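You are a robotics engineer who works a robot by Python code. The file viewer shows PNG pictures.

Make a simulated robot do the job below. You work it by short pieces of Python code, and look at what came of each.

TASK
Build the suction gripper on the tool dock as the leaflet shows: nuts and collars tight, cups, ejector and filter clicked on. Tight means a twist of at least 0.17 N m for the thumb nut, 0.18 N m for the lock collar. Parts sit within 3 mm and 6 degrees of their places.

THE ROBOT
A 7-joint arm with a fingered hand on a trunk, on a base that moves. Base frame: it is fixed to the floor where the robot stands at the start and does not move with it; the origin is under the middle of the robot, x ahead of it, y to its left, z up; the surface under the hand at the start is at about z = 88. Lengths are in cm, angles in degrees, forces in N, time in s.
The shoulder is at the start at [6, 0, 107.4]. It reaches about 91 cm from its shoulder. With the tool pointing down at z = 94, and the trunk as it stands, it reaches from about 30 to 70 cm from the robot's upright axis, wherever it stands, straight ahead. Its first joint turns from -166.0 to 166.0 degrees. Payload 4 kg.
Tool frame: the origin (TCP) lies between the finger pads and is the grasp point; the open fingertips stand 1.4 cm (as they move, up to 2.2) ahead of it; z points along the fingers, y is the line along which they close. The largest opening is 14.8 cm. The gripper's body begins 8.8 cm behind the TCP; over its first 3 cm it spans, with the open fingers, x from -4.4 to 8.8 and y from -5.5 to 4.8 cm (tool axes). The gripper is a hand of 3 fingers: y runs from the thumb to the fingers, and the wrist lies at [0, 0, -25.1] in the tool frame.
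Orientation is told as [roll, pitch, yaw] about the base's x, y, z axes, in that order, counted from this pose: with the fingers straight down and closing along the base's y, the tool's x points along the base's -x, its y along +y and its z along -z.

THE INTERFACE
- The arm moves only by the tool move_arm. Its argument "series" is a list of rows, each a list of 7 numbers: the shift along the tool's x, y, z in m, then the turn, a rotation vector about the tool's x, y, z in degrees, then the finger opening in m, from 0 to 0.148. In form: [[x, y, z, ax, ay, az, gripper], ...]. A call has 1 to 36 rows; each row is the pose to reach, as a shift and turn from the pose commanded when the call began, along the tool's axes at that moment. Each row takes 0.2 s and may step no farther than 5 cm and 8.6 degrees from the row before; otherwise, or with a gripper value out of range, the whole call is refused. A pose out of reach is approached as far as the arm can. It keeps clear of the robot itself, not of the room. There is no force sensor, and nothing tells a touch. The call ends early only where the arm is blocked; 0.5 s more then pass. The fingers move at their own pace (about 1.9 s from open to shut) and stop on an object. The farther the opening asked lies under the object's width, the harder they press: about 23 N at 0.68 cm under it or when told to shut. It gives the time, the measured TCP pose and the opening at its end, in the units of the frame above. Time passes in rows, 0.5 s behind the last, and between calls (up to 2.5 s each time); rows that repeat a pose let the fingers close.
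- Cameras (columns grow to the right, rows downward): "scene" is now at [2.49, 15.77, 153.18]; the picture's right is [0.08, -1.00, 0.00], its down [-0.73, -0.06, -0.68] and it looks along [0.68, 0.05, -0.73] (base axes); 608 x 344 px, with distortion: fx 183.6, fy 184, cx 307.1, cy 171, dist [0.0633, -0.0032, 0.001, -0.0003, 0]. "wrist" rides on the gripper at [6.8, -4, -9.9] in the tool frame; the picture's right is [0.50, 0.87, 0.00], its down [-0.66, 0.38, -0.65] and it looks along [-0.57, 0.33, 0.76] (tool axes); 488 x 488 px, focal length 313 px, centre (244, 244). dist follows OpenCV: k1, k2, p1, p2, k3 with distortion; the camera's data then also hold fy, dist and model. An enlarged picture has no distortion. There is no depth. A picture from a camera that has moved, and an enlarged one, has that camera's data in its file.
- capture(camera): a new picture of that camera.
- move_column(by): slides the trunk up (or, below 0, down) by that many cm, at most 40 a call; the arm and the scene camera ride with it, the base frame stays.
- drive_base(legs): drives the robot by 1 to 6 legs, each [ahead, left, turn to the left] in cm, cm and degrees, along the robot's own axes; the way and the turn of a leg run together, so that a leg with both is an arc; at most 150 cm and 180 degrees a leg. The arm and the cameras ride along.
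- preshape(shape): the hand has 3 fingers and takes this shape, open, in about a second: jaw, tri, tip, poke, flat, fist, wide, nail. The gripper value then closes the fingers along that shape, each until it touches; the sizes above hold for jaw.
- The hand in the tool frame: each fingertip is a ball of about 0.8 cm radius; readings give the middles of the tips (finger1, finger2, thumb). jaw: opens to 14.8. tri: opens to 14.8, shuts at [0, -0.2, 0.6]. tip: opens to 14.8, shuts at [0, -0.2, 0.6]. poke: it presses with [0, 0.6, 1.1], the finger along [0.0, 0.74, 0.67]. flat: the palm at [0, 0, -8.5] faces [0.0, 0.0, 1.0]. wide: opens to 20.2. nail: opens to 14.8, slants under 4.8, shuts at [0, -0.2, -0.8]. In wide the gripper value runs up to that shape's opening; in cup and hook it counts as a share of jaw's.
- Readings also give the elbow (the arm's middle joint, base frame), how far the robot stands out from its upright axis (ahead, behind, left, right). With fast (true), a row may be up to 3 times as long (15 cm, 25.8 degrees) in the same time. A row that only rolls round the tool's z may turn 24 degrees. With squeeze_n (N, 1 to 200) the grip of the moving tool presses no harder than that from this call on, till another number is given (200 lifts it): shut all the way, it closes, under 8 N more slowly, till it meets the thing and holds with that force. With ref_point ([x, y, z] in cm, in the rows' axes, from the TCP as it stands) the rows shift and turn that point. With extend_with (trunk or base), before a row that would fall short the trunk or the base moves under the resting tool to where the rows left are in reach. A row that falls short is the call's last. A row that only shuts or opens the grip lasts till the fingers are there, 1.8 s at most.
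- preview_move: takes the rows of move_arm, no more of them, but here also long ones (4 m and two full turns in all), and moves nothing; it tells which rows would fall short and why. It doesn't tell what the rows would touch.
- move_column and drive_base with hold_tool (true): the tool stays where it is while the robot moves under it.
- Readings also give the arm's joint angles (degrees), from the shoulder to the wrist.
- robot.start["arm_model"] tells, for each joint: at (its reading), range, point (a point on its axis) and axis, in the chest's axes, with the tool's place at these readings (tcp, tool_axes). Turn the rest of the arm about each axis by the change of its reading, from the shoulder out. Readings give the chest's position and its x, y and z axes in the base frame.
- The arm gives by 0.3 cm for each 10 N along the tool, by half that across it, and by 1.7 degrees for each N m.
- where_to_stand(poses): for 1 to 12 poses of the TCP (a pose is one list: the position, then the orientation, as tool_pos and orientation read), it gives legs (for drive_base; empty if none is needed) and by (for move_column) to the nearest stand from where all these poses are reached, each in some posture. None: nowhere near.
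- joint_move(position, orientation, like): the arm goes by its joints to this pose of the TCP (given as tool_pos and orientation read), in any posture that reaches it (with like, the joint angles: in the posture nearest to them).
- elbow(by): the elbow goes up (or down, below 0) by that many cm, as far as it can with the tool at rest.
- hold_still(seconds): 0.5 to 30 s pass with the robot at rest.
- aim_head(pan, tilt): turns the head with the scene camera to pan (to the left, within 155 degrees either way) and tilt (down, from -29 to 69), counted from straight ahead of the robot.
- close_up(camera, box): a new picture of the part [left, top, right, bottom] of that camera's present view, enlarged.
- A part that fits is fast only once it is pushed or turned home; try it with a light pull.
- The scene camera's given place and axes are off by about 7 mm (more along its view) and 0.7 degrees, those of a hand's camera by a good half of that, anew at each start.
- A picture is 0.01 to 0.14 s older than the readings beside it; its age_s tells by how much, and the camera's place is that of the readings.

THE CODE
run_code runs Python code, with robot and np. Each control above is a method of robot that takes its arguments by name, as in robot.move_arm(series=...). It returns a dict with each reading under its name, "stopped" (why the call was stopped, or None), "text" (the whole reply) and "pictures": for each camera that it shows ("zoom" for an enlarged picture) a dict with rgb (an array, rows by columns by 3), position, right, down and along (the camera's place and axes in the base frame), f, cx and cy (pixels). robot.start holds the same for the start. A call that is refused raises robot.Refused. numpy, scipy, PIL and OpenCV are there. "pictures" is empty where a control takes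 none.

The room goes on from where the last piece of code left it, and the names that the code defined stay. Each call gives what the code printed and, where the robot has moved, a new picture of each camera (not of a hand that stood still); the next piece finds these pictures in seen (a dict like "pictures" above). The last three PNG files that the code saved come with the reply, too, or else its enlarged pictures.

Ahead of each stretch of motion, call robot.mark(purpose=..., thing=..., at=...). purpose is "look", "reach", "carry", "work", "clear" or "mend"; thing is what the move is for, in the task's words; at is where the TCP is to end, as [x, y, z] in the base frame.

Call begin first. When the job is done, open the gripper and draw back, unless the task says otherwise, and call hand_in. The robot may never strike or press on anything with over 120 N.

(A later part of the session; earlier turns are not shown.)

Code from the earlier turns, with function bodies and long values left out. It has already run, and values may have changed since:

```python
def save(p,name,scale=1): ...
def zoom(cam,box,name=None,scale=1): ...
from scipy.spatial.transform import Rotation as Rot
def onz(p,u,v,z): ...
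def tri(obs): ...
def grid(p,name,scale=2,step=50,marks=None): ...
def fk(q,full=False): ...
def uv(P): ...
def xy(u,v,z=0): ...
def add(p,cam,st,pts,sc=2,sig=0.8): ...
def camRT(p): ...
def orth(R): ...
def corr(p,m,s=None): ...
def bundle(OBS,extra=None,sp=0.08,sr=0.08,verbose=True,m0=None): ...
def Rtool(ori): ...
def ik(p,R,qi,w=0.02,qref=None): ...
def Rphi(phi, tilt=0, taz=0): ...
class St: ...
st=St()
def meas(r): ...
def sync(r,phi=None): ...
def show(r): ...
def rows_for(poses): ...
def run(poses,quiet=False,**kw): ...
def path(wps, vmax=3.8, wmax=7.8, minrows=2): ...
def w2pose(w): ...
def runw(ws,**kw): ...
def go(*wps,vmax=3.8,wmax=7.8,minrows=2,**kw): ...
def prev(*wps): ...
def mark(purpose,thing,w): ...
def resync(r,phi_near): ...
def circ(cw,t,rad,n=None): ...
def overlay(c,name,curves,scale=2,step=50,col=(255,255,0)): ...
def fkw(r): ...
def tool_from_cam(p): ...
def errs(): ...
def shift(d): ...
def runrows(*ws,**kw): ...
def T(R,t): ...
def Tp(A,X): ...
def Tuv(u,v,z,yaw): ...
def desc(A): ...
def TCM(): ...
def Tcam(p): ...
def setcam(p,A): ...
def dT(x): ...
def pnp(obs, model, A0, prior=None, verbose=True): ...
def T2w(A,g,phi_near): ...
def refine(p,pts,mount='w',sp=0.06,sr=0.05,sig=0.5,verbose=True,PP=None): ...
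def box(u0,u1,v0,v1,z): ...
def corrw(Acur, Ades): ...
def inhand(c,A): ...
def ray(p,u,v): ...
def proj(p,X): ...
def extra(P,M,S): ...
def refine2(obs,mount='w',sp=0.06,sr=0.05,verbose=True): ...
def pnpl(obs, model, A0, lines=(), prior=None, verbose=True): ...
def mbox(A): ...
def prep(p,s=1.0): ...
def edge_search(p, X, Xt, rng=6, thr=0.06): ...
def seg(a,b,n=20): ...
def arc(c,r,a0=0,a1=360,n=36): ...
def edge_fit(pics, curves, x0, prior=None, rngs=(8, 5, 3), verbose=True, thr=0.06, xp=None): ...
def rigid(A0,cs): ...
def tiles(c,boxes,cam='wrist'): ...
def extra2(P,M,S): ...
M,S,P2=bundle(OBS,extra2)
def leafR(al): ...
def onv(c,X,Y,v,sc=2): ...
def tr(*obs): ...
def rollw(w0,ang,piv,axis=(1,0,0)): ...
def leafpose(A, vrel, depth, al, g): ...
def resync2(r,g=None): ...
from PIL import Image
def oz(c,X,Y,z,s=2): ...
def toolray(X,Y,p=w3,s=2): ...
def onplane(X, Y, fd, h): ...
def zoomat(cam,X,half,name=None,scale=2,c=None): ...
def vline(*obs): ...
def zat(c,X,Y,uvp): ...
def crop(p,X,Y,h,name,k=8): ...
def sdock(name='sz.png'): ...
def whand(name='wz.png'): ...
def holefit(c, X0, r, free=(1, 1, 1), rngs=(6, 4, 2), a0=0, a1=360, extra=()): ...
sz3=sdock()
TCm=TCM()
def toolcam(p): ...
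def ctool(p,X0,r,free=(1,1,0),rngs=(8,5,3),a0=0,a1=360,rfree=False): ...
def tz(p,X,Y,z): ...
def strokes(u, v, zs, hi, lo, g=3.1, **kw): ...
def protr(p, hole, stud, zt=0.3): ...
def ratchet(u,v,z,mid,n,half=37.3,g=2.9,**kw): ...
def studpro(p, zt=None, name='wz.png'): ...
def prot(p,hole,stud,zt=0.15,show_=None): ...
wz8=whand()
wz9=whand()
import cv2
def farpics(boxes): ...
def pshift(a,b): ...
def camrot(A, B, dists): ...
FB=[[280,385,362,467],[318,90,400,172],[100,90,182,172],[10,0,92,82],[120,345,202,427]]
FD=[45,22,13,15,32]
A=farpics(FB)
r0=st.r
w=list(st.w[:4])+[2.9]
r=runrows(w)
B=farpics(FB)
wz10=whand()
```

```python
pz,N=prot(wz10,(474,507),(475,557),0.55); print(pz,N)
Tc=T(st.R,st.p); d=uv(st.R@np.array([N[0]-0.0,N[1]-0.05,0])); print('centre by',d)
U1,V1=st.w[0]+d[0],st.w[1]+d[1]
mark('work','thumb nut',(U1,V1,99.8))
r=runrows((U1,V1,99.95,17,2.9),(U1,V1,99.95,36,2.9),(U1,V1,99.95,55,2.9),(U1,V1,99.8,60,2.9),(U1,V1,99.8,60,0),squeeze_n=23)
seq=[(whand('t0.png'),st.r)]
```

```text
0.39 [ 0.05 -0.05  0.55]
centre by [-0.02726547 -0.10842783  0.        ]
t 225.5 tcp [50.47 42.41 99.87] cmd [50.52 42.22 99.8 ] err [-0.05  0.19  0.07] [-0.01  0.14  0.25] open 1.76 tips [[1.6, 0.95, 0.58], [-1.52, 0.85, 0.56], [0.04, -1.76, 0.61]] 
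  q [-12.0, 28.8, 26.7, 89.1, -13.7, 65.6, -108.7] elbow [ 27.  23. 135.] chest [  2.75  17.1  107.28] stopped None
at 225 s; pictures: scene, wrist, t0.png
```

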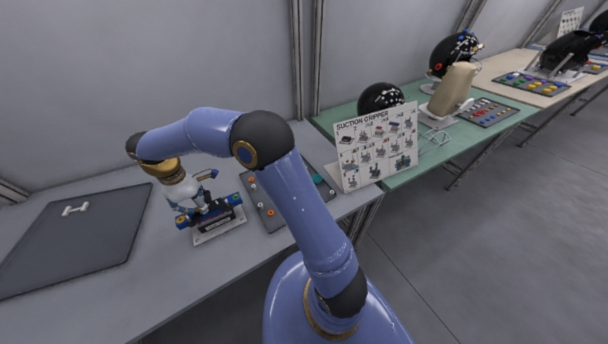

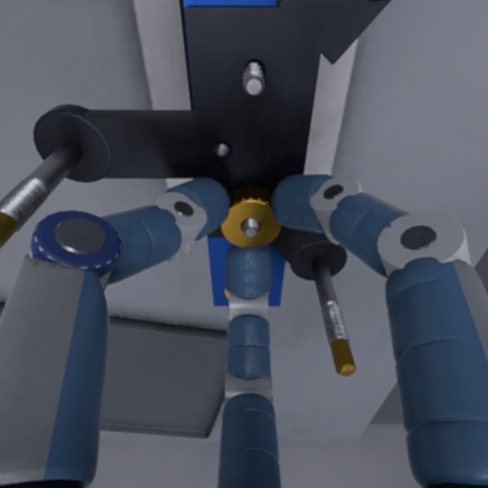

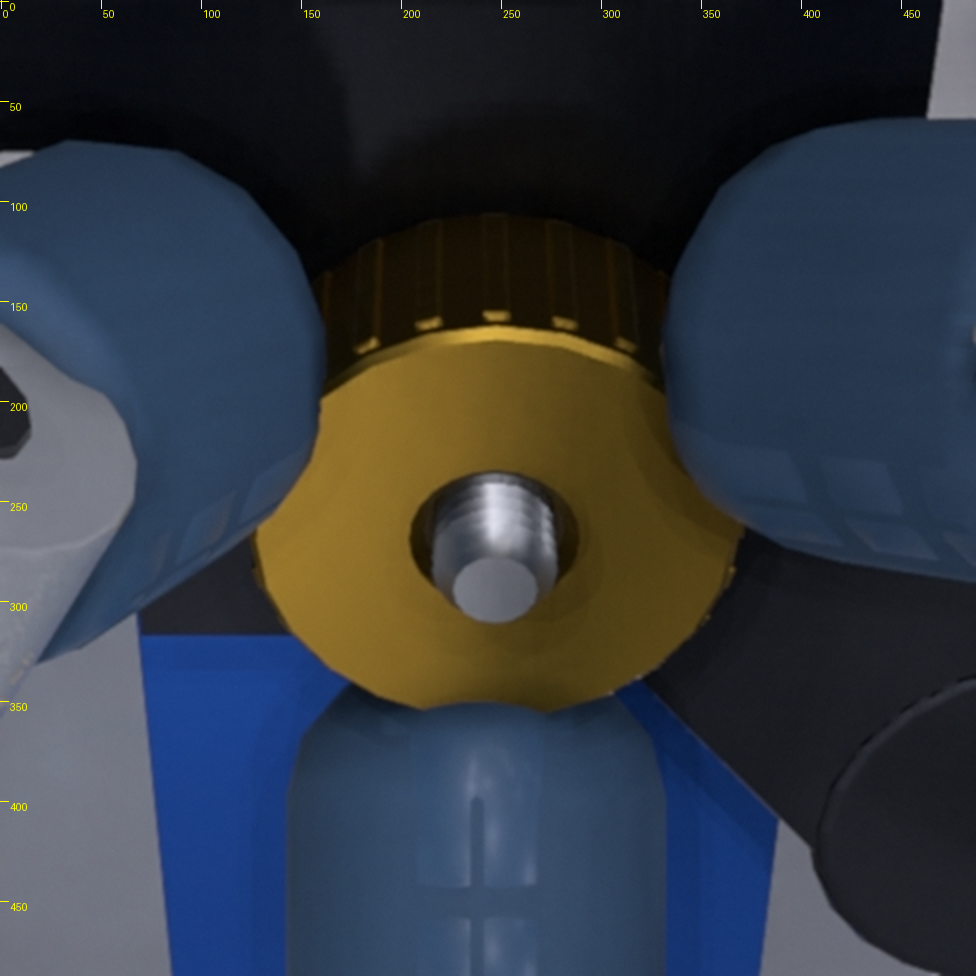

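```python
for p in (50,40,30):
    r=runrows((U1,V1,99.8,p+5,0),(U1,V1,99.8,p,0)); seq.append((whand(None),r))
def strip(ps,name,box=(0,20,488,420)):
    ims=[Image.fromarray(p['rgb']).crop(box) for p in ps]; W,H=ims[0].size; n=len(ims); cols=2 if n<=4 else 3
    o=Image.new('RGB',(W*cols,H*((n+cols-1)//cols)))
    for i,im in enumerate(ims): o.paste(im,((i%cols)*W,(i//cols)*H))
    o=o.resize((int(o.width*1.3),int(o.height*1.3)),Image.LANCZOS); o.save(name)
strip([s[0] for s in seq],'seq.png')
sz11=sdock()
```

```text
t 226.3 tcp [50.79 42.42 99.82] cmd [50.52 42.22 99.8 ] err [0.26 0.2  0.02] [ 0.14 -0.01  0.35] open 1.46 tips [[1.06, 1.09, 0.56], [-0.74, 0.48, 0.36], [0.04, -1.29, 0.52]] 
  q [-13.3, 28.4, 24.7, 89.4, -12.6, 64.9, -99.6] elbow [ 27.  23. 135.] chest [  2.69  17.18 107.25] stopped None
t 227.3 tcp [50.71 42.73 99.82] cmd [50.52 42.22 99.8 ] err [0.19 0.5  0.02] [0.52 0.3  0.45] open 1.31 tips [[0.53, 1.29, 0.44], [-0.58, 0.54, 0.25], [0.04, -1.29, 0.52]] 
  q [-14.5, 28.5, 22.9, 88.7, -11.1, 65.2, -91.0] elbow [ 27.  24. 135.] chest [  2.71  17.22 107.26] stopped None
t 228.1 tcp [50.94 42.66 99.84] cmd [50.52 42.22 99.8 ] err [0.41 0.44 0.04] [0.69 0.15 0.75] open 1.22 tips [[0.77, 1.25, 0.5], [-0.49, 0.7, 0.26], [0.04, -1.29, 0.52]] 
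  q [-15.7, 28.1, 21.0, 88.8, -9.9, 64.8, -82.2] elbow [ 27.  24. 135.] chest [  2.72  17.21 107.26] stopped None
at 228 s; pictures: scene, wrist, seq.png, sz.png
```

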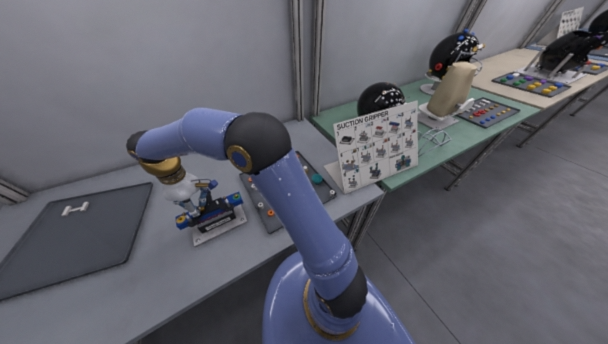

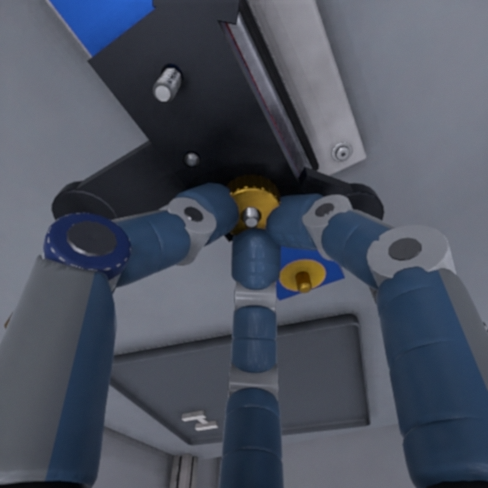

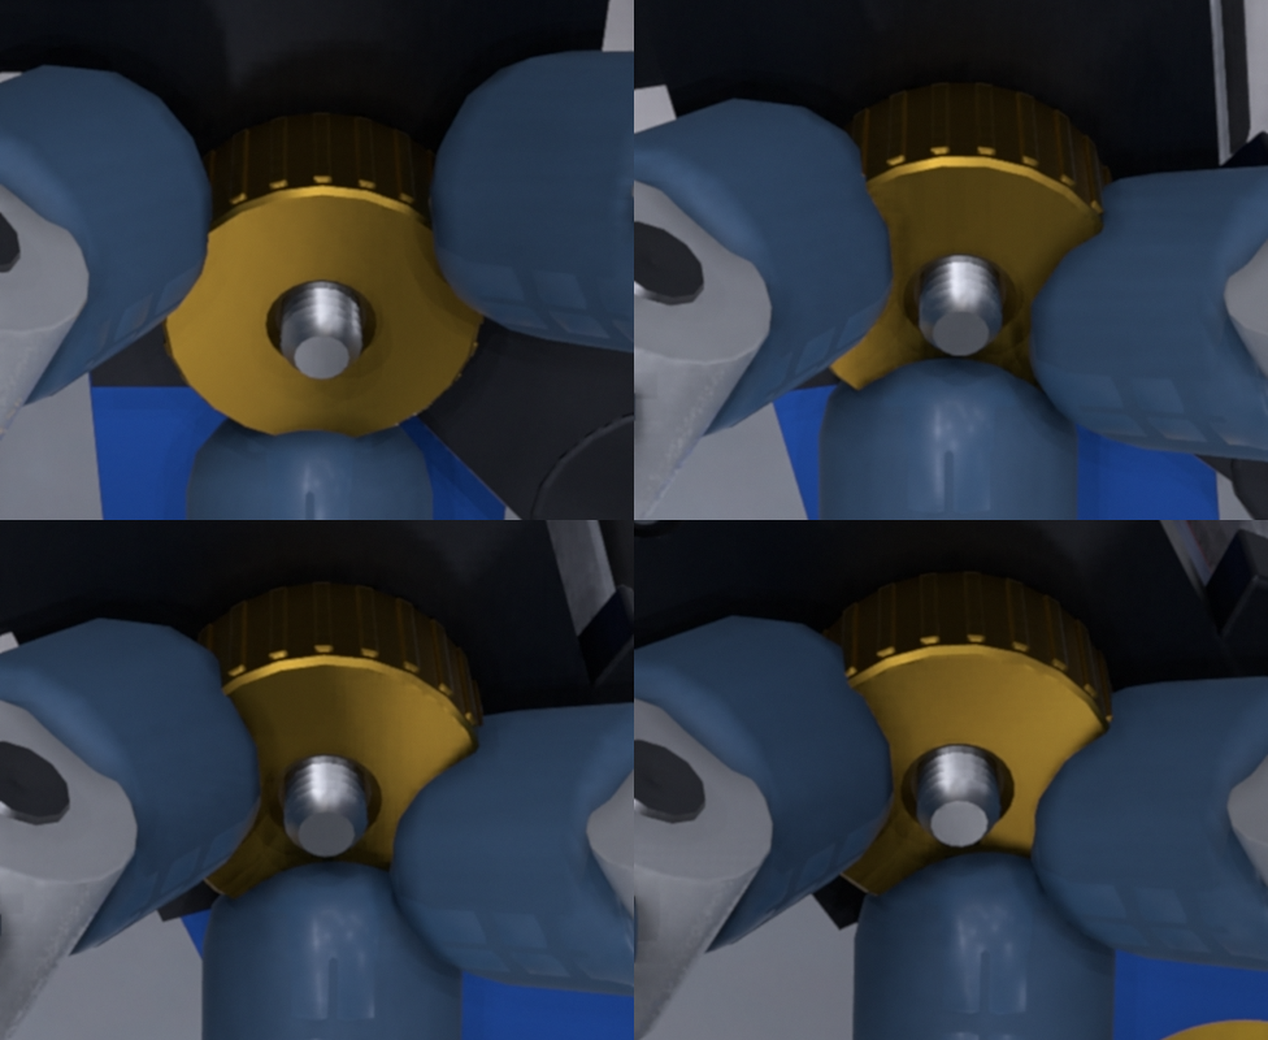

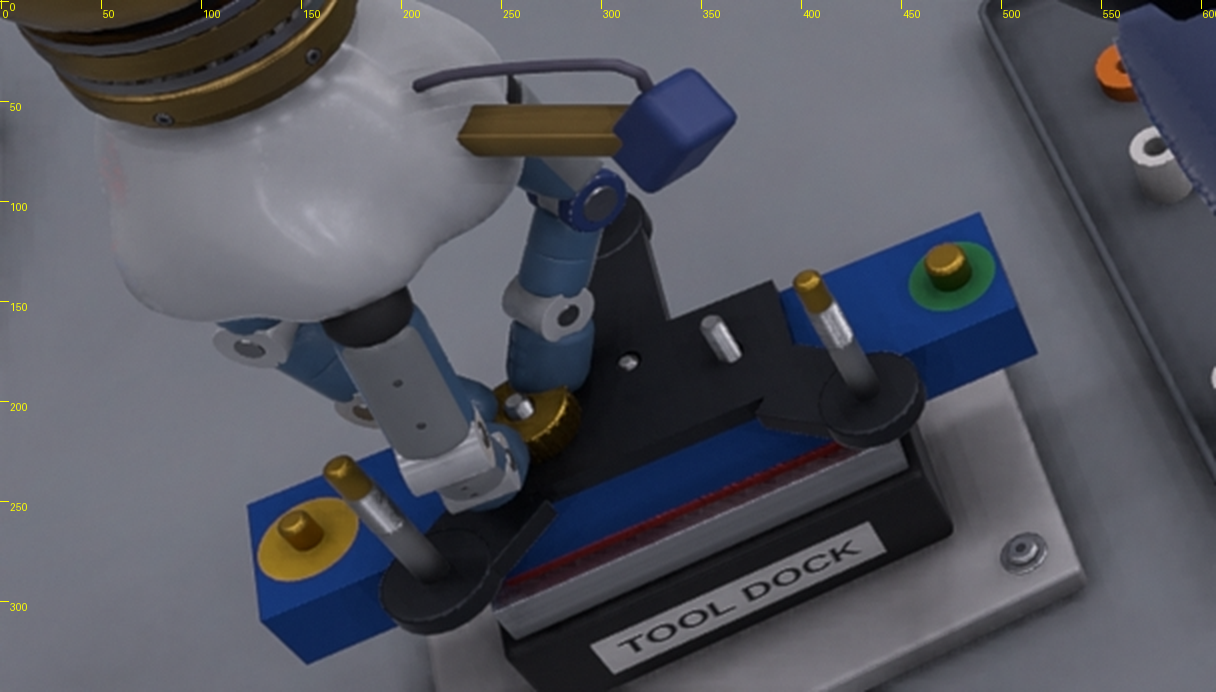

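```python
mark('work','thumb nut',(U1,V1,99.8))
r=runrows((U1,V1,99.8,30,3.0))
wz12=whand(); sz12=sdock(); e=errs()
```

```text
t 229.6 tcp [50.6  42.4  99.88] cmd [50.52 42.22 99.8 ] err [0.07 0.18 0.08] [-0.13  0.06  0.15] open 3.07 tips [[1.95, 1.21, 0.52], [-1.88, 1.07, 0.43], [-0.1, -2.26, 0.61]] 
  q [-16.1, 27.8, 20.6, 89.5, -10.6, 64.7, -81.2] elbow [ 26.  23. 135.] chest [  2.57  17.08 107.29] stopped None
   tool [ 0.07  0.18  0.08 -0.14  0.04  0.15]
   cam [ 0.07  0.2   0.09 -0.03 -0.08  0.2 ]
   fk [ 0.03  0.    0.01 -0.15 -0.02  0.21]
at 230 s; pictures: scene, wrist, wz.png, sz.png
```

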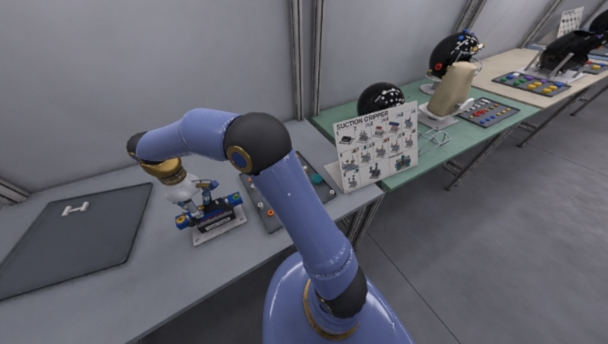

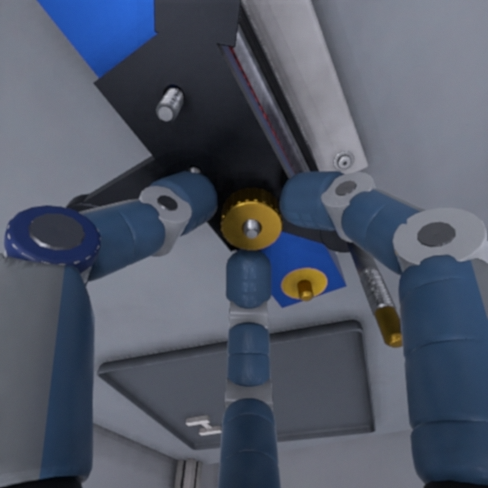

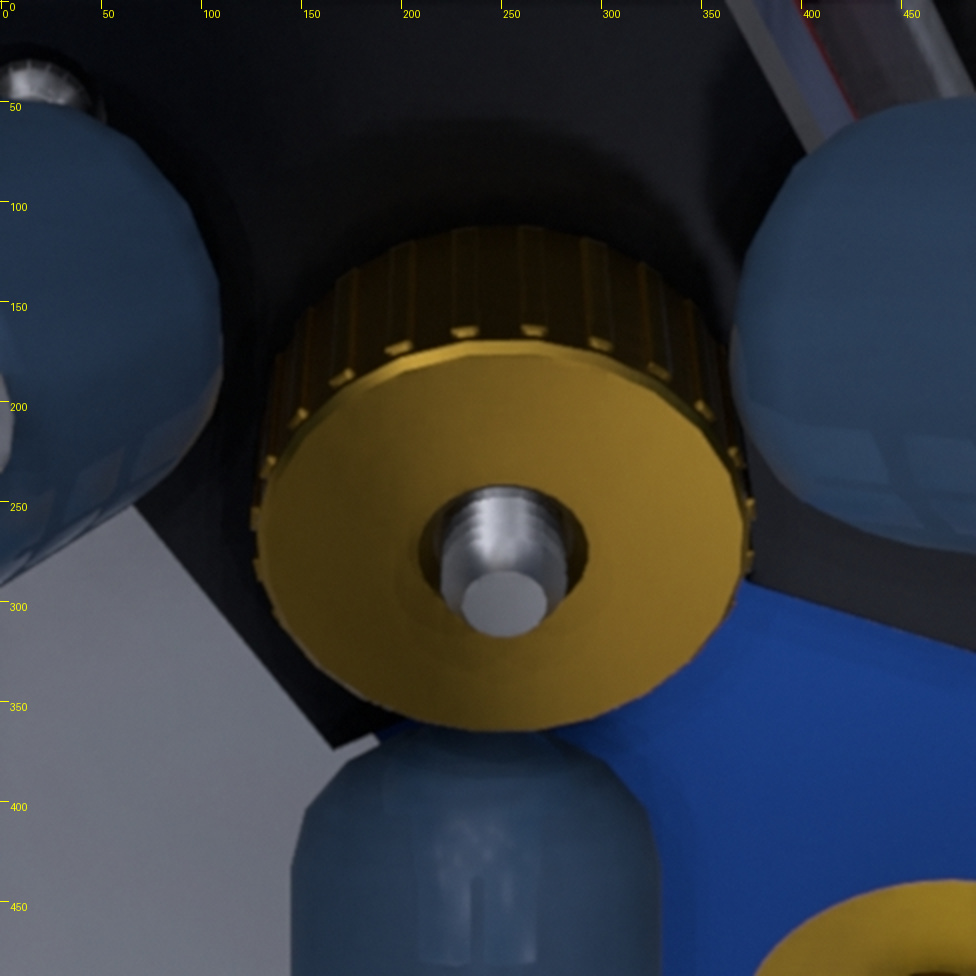

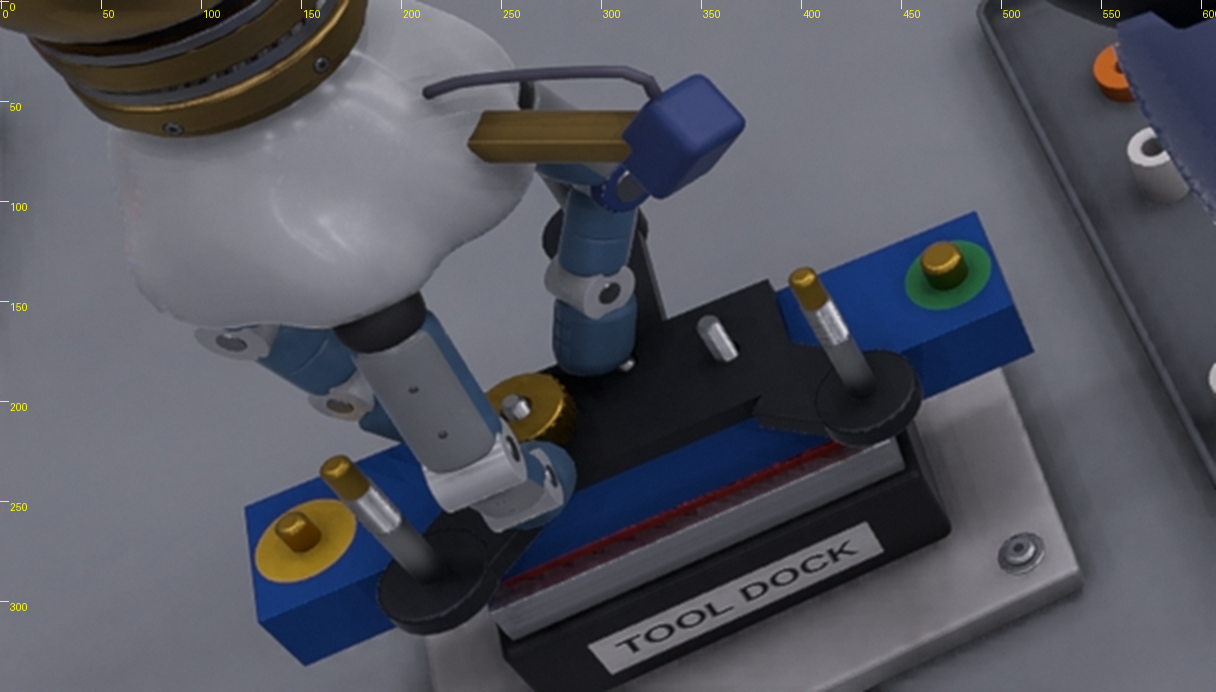

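```python
mark('clear','thumb nut',(50.6,42.2,106))
w=(59.85,11.87,92.6,-20,3.5)
ws=path([(50.55,42.2,103,30,3.2),(51,41,106.3,28,3.5),(55,29,106,8,3.5),(59.5,14,97.5,-16,3.5),w],3.8,7.8)
runw(ws[:3],quiet=True) if False else None
mark('reach','thumb nut',(59.85,11.87,90))
r=runw(ws)
wf=zoom('wrist',[0,0,488,488]); grid(wf,'wf.png',2)
wz=zoomat('wrist',xy(59.95,11.87,89.65),60,'wz.png',c=wf)
sz13=sdock(); e=errs()
```

```text
t 232.8 tcp [60.17 11.99 92.51] cmd [59.85 11.87 92.6 ] err [ 0.32  0.12 -0.09] [0.24 0.21 0.25] open 3.56 tips [[2.14, 1.36, 0.46], [-2.26, 1.24, 0.51], [-0.02, -2.46, 0.61]] 
  q [7.5, 36.1, 2.7, 87.4, -1.7, 56.8, -74.6] elbow [ 31.  14. 132.] chest [  2.6   17.1  107.31] stopped None
   tool [ 0.32  0.12 -0.09  0.2   0.25  0.25]
   cam [ 0.34  0.3  -0.07  0.25  0.17  0.25]
   fk [ 0.15  0.16 -0.08  0.19  0.25  0.16]
at 233 s; pictures: scene, wrist, wf.png, wz.png, sz.png
```

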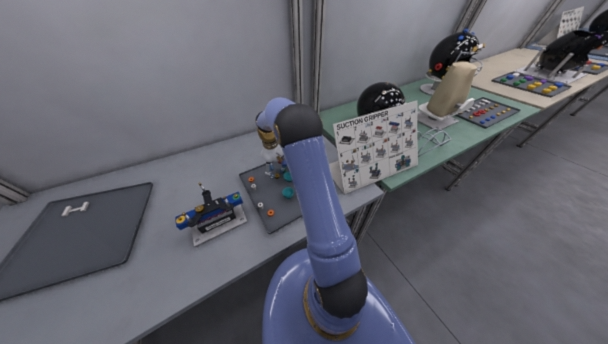

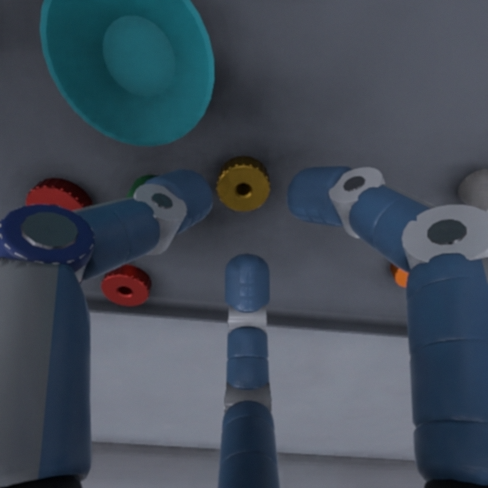

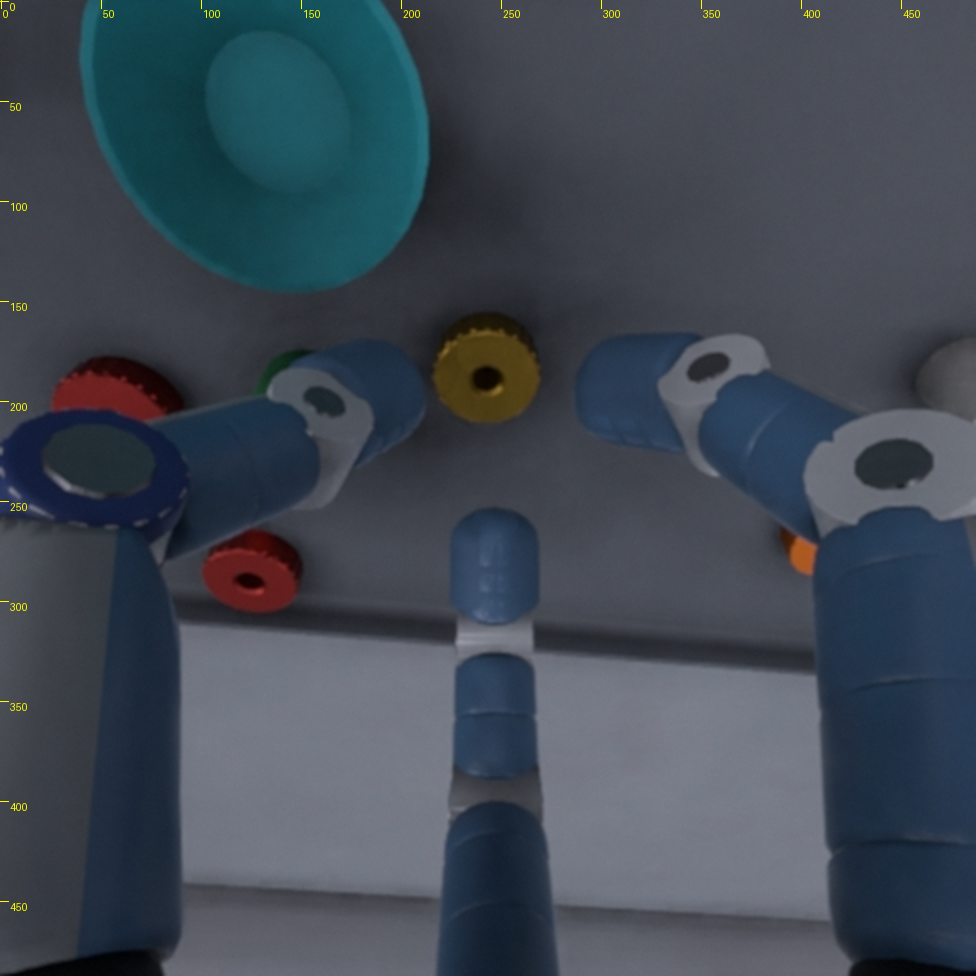

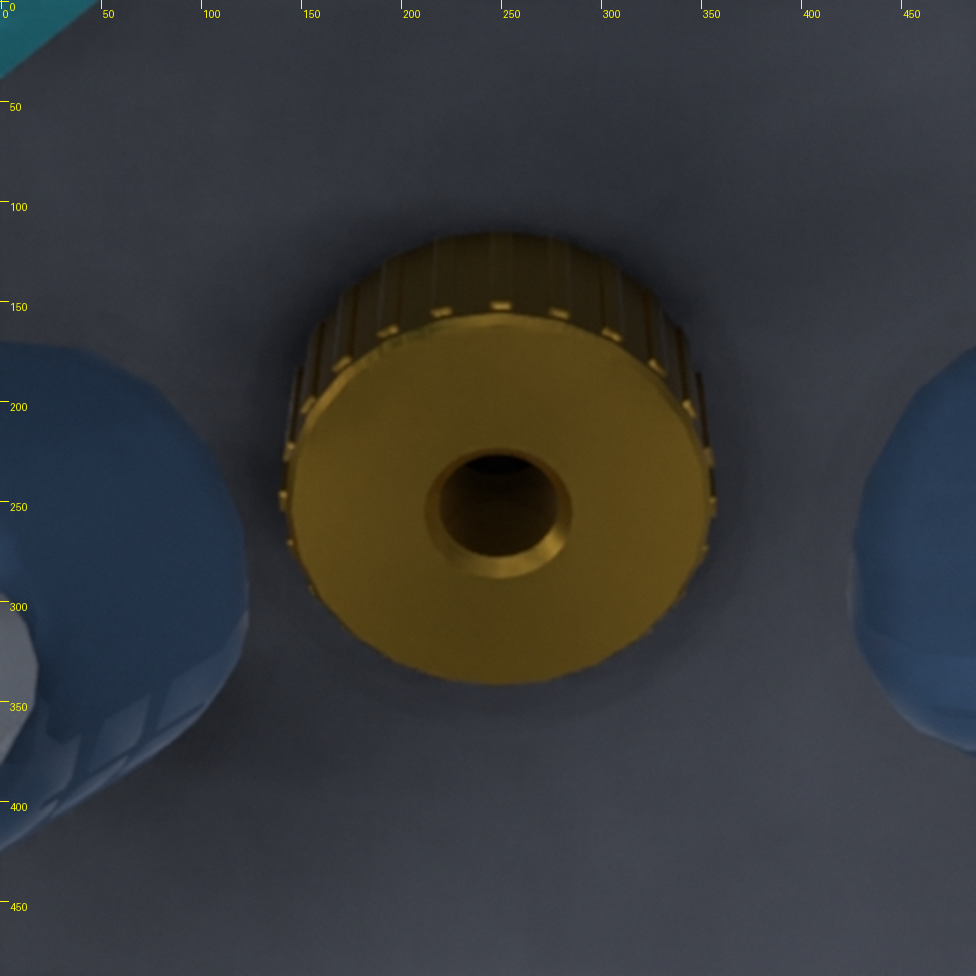

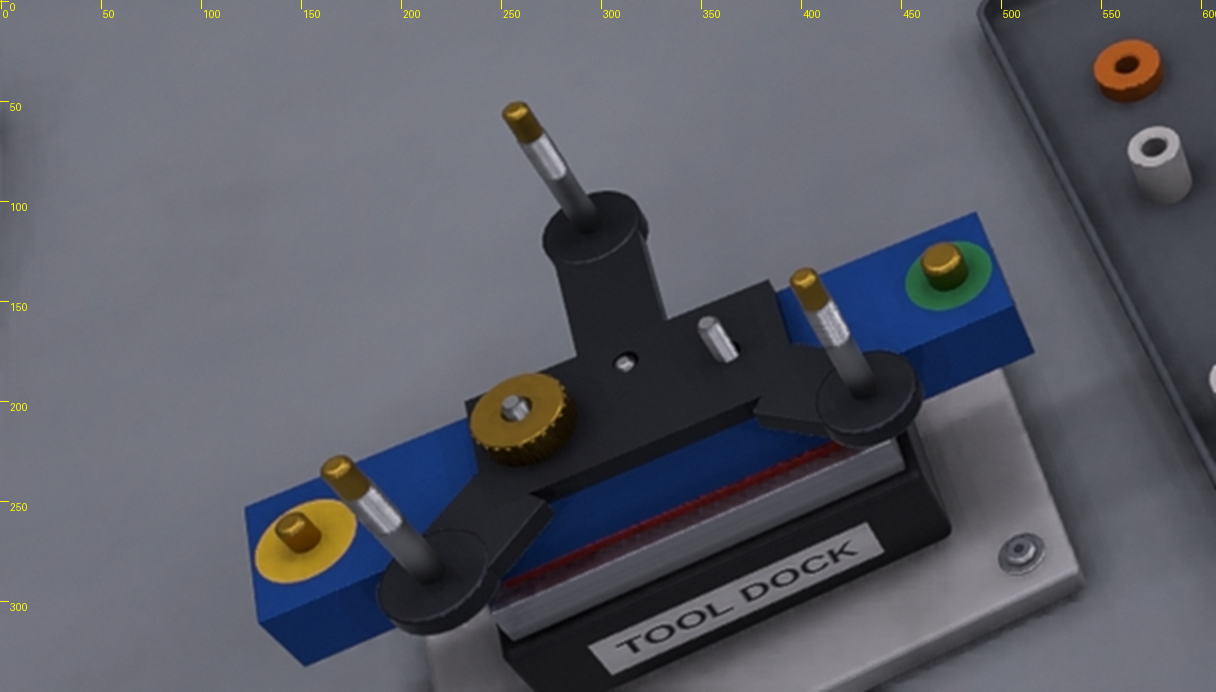

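```python
def aim(p,X,Y,ztop,e):
    # commanded (u,v) that puts the grip's centre over the point seen at (X,Y), whose height is ztop
    zt=st.w[2]+e[:,2].mean()-ztop; N=tz(p,X,Y,zt)
    Ra=Rot.from_rotvec(xy(*e[:,3:].mean(0)),degrees=True).as_matrix()@st.R
    d=uv(Ra@N-Ra@np.array([0.0,0.05,0.4])); print('  in tool',N.round(2),'move',d[:2].round(2)); return st.w[0]+d[0],st.w[1]+d[1]
u,v=aim(wz,499,513,89.68,e)
w=(u,v,90.05,-20,3.5); mark('reach','thumb nut',w)
r=go((u,v,91.3,-20,3.5),w,vmax=1.2)
wc=(u,v,90.05,-20,0); r=runrows(wc,squeeze_n=10)
g2=whand('g.png')
```

```text
in tool [ 0.04 -0.29  2.84] move [-0.16 -0.3 ]
t 233.9 tcp [59.84 11.8  89.87] cmd [59.69 11.57 90.05] err [ 0.15  0.23 -0.18] [0.24 0.21 0.25] open 3.56 tips [[2.14, 1.36, 0.46], [-2.26, 1.24, 0.51], [-0.02, -2.46, 0.61]] 
  q [7.9, 37.9, 2.7, 89.3, -1.9, 53.0, -74.9] elbow [ 32.  14. 132.] chest [  2.61  17.09 107.31] stopped None
t 235.1 tcp [59.85 11.81 89.9 ] cmd [59.69 11.57 90.05] err [ 0.16  0.23 -0.15] [0.19 0.12 0.25] open 2.18 tips [[1.65, 0.95, 0.48], [-1.48, 0.9, 0.52], [-0.02, -1.7, 0.53]] 
  q [7.9, 37.9, 2.7, 89.3, -1.9, 53.0, -74.9] elbow [ 32.  14. 132.] chest [  2.61  17.1  107.31] stopped None
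at 235 s; pictures: scene, wrist, g.png
```

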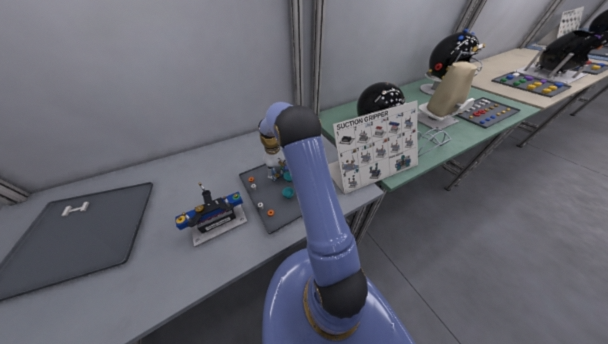

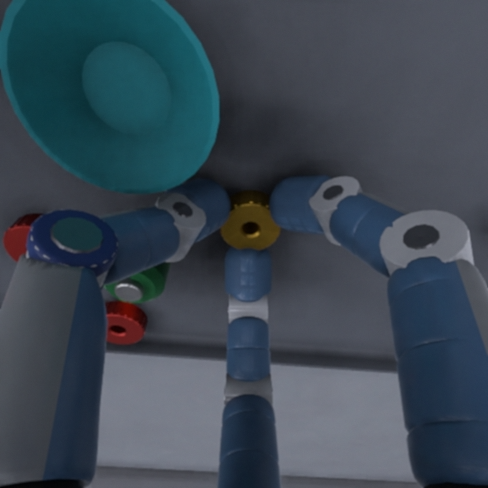

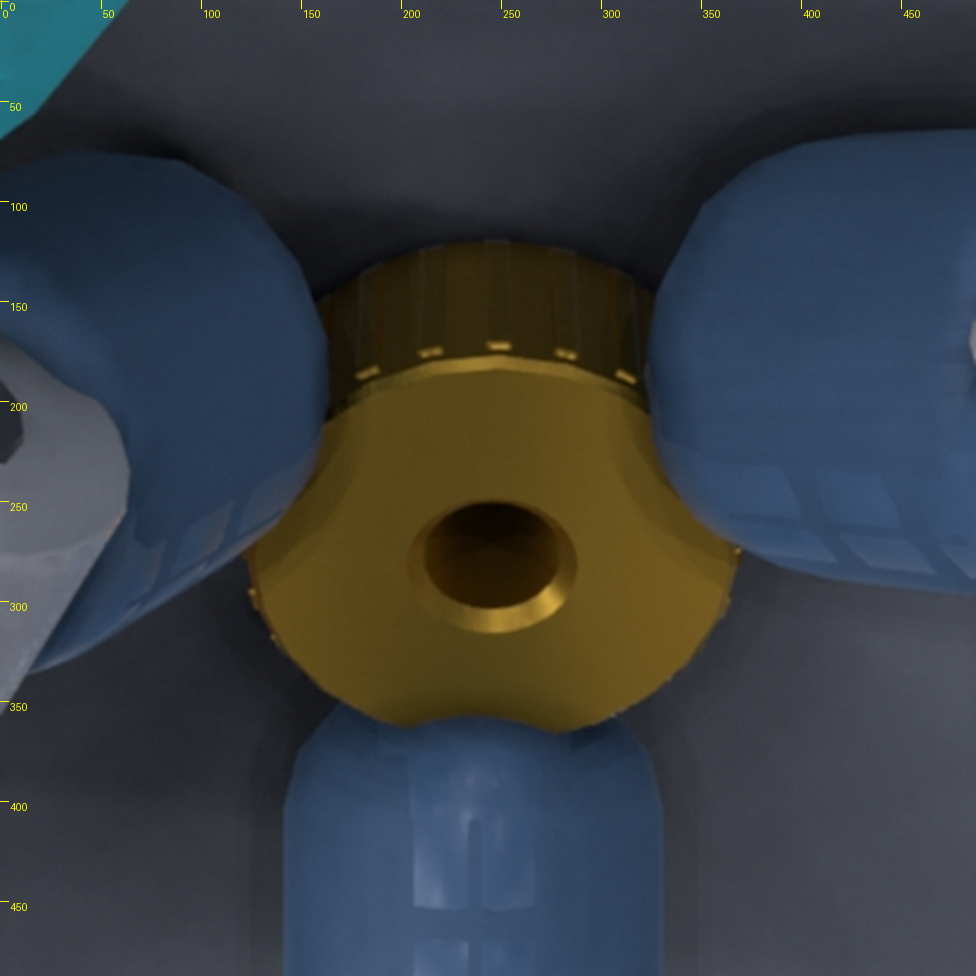

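```python
S1=oz(sz13,513,402,99.84); S2=oz(sz13,709,323,99.84); print(S1,S2, oz(sz3,509,398,99.84),oz(sz3,705,320,99.84))
u2,v2=S2[0]-0.1,S2[1]-0.0
w=(u2,v2,102.3,49,0)
mark('carry','thumb nut',(u2,v2,100))
r=go((u,v,92,-20,0),(59,14,99.5,-8,0),(55.3,26,106.2,22,0),(u2+.5,v2-1.2,106.4,46,0),(u2,v2,104.5,49,0),w,vmax=3.6)
wz=whand(); sz=sdock(); e=errs()
```

```text
[50.46 42.17 99.84] [50.45 36.96 99.84] [50.65 42.24 99.84] [50.61 37.03 99.84]
t 238.3 tcp [ 50.51  37.03 102.12] cmd [ 50.35  36.96 102.3 ] err [ 0.16  0.07 -0.18] [ 0.27 -0.17  0.05] open 2.08 tips [[1.47, 0.91, 0.5], [-1.5, 0.77, 0.42], [-0.02, -1.7, 0.53]] 
  q [-7.2, 22.3, 23.6, 93.7, -9.4, 65.9, -106.0] elbow [ 24.  20. 137.] chest [  2.58  17.1  107.31] stopped None
   tool [ 0.16  0.07 -0.18  0.29 -0.12  0.05]
   cam [ 0.2   0.12  0.03  0.29 -0.   -0.04]
   fk [ 0.12  0.05 -0.04  0.17 -0.   -0.  ]
at 238 s; pictures: scene, wrist, wz.png, sz.png
```

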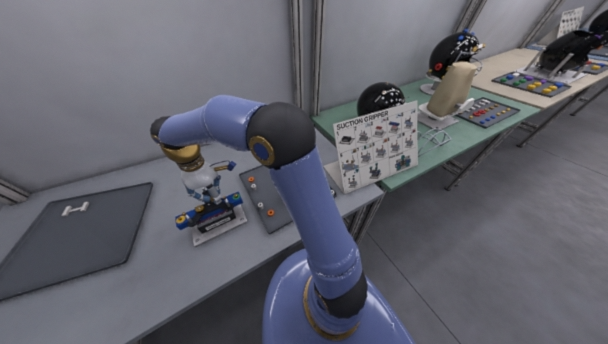

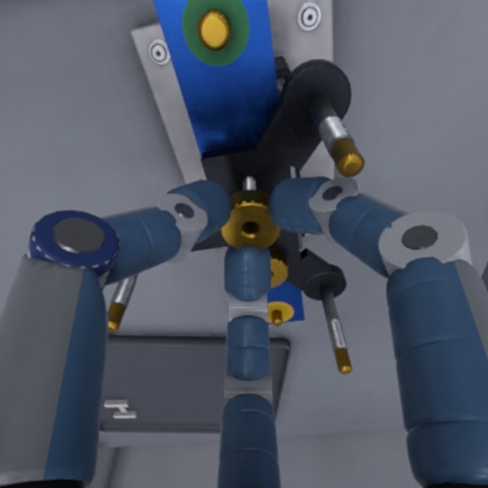

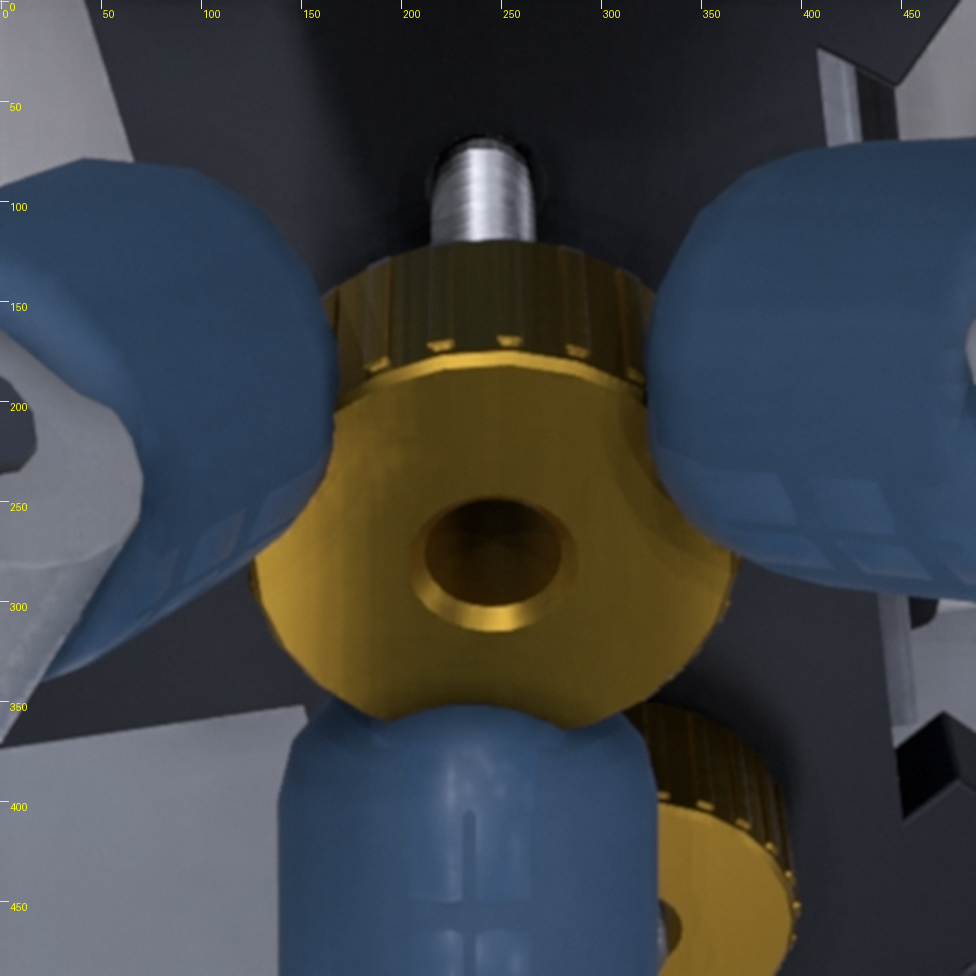

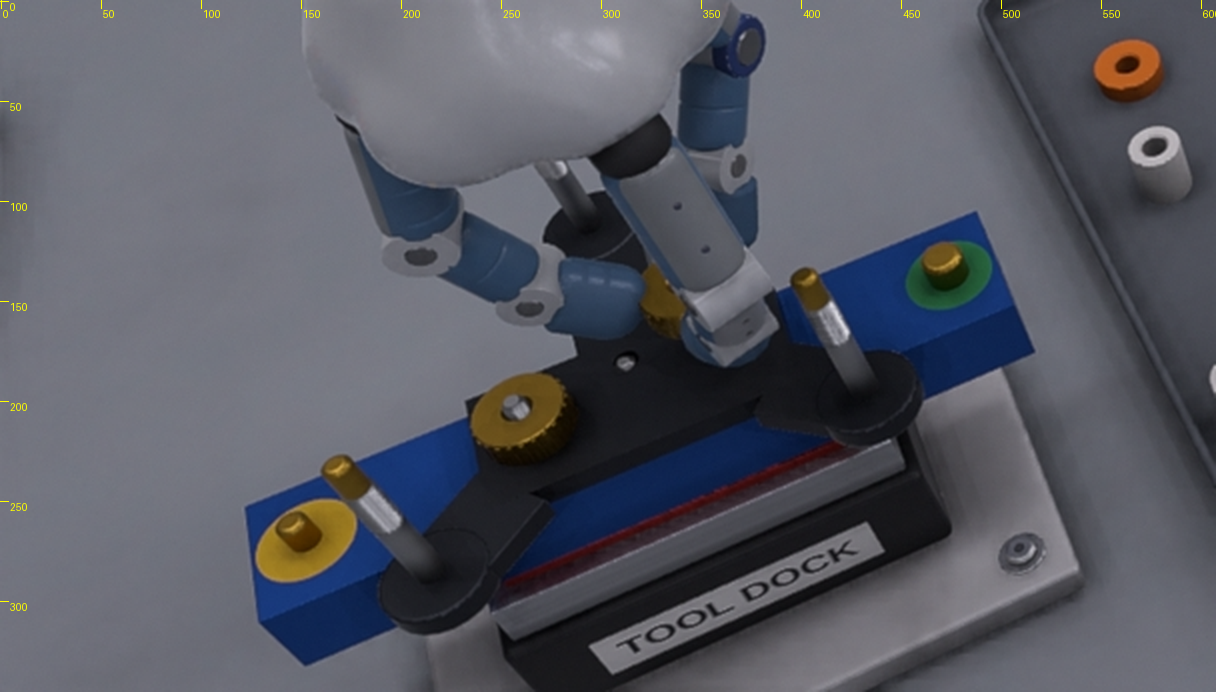

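```python
cw=corr(wz,M['w'])
print('wrist cam az',np.degrees(np.arctan2(*(uv(cw['position'])[:2]-[50.45,36.96])[::-1])))
def perp(c,X,Y,pt):
    # signed distance of the upright line at pt from the upright plane through this pixel (to the left of the view: +)
    o,d=ray(c,X/2-.5,Y/2-.5); o=uv(o); d=uv(d); n=np.array([-d[1],d[0]]); n/=np.linalg.norm(n); return n@(np.array(pt[:2])-o[:2]),n
S=vline((cw,484,230),(sz13,709,323)); print('stud',S)
N=oz(cw,494,564,uv(Tp(Tcam(cw)@np.linalg.inv(TCm),[0,0,0.23]))[2]); print('nut by wrist',N)
# stud's foot: near edge of the frame's hole, at the frame's top
print('hole near edge',oz(cw,482,135,98.45), 'thread foot',oz(cw,482,150,98.45))
overlay(sz,'o.png',[arc(xy(S[0],S[1],N[2]-dz),1.21)[0] for dz in (0.03,1.0)],scale=2)
im=Image.open('o.png').crop((600,220,800,380)).resize((1000,800),Image.BICUBIC); im.save('o.png')
```

```text
wrist cam az -99.54219714931116
stud [50.47434159 36.96010574]
nut by wrist [ 50.48  37.12 102.1 ]
hole near edge [50.45 36.81 98.45] thread foot [50.47 36.91 98.45]
at 238 s; pictures: o.png
```

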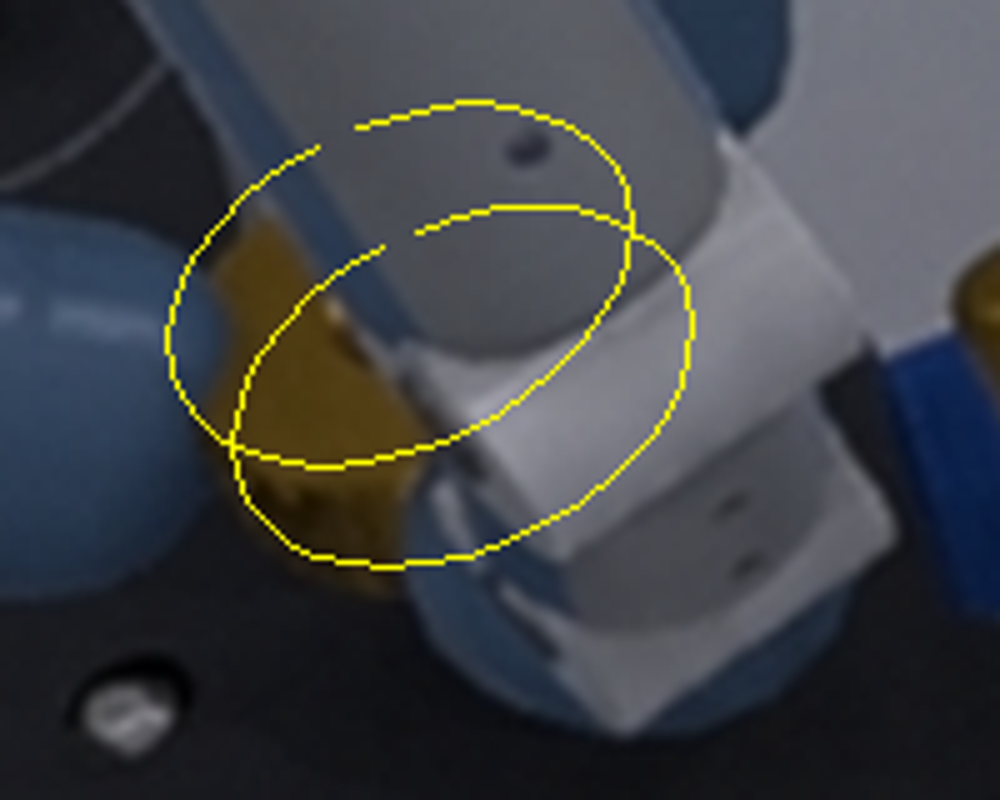

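```python
u2,v2=st.w[0]+0.02,st.w[1]+0.04
mark('carry','thumb nut',(u2,v2,100.15))
r=runrows(*[(u2,v2,z,49,0) for z in (101.9,101.5,101.15,100.8,100.45,100.15)])
a=whand('a.png'); e=errs()
```

```text
t 240.0 tcp [ 50.46  36.94 100.23] cmd [ 50.37  37.   100.15] err [ 0.09 -0.06  0.08] [ 0.27 -0.17  0.05] open 2.21 tips [[1.59, 0.84, 0.45], [-1.5, 0.77, 0.42], [-0.02, -1.7, 0.53]] 
  q [-7.4, 23.5, 23.4, 95.9, -10.1, 62.6, -105.4] elbow [ 25.  21. 137.] chest [  2.58  17.1  107.32] stopped None
   tool [ 0.09 -0.06  0.08  0.29 -0.12  0.05]
   cam [ 0.05  0.05  0.03  0.28 -0.03 -0.08]
   fk [ 0.04  0.05  0.02  0.18 -0.02  0.05]
at 240 s; pictures: scene, wrist, a.png
```

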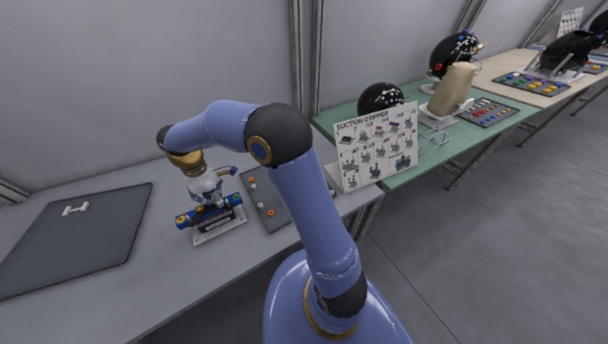

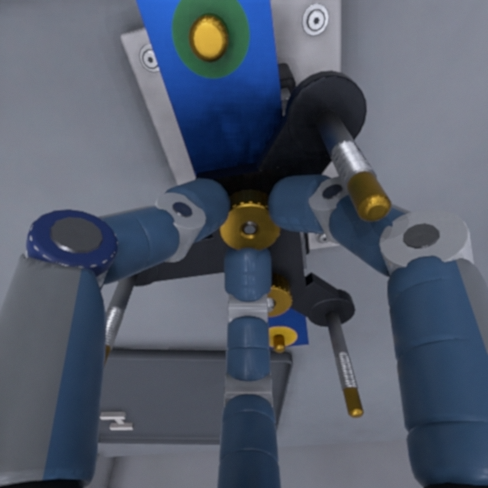

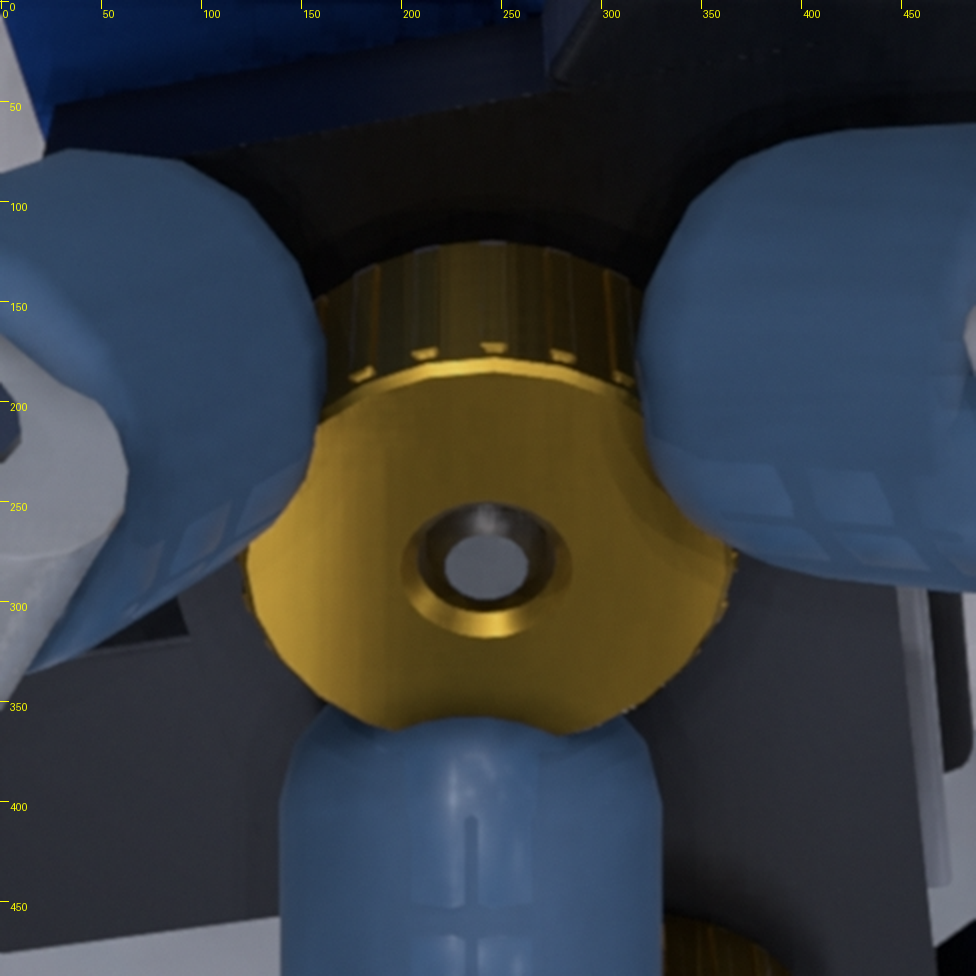

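```python
print(prot(a,(487,570),(487,567),0.2))
mark('work','thumb nut',(u2,v2,100.15))
r=runrows(*[(u2,v2,100.15,p,0) for p in (38,16,-6,-19)])
a=whand('a.png'); sz=sdock(); e=errs()
```

```text
(np.float64(-0.033), array([-0.02,  0.05,  0.2 ]))
t 241.2 tcp [ 50.44  36.95 100.2 ] cmd [ 50.37  37.   100.15] err [ 0.07 -0.05  0.05] [ 0.23  0.21 -0.15] open 2.21 tips [[1.54, 0.76, 0.5], [-1.5, 0.77, 0.42], [-0.02, -1.7, 0.53]] 
  q [-17.0, 22.5, 10.9, 95.6, -4.5, 62.4, -41.7] elbow [ 24.  22. 137.] chest [  2.59  17.06 107.31] stopped None
   tool [ 0.07 -0.05  0.05  0.19  0.25 -0.15]
   cam [ 0.1   0.04  0.08  0.1   0.17 -0.12]
   fk [ 0.09  0.01  0.05  0.12  0.13 -0.2 ]
at 241 s; pictures: scene, wrist, a.png, sz.png
```

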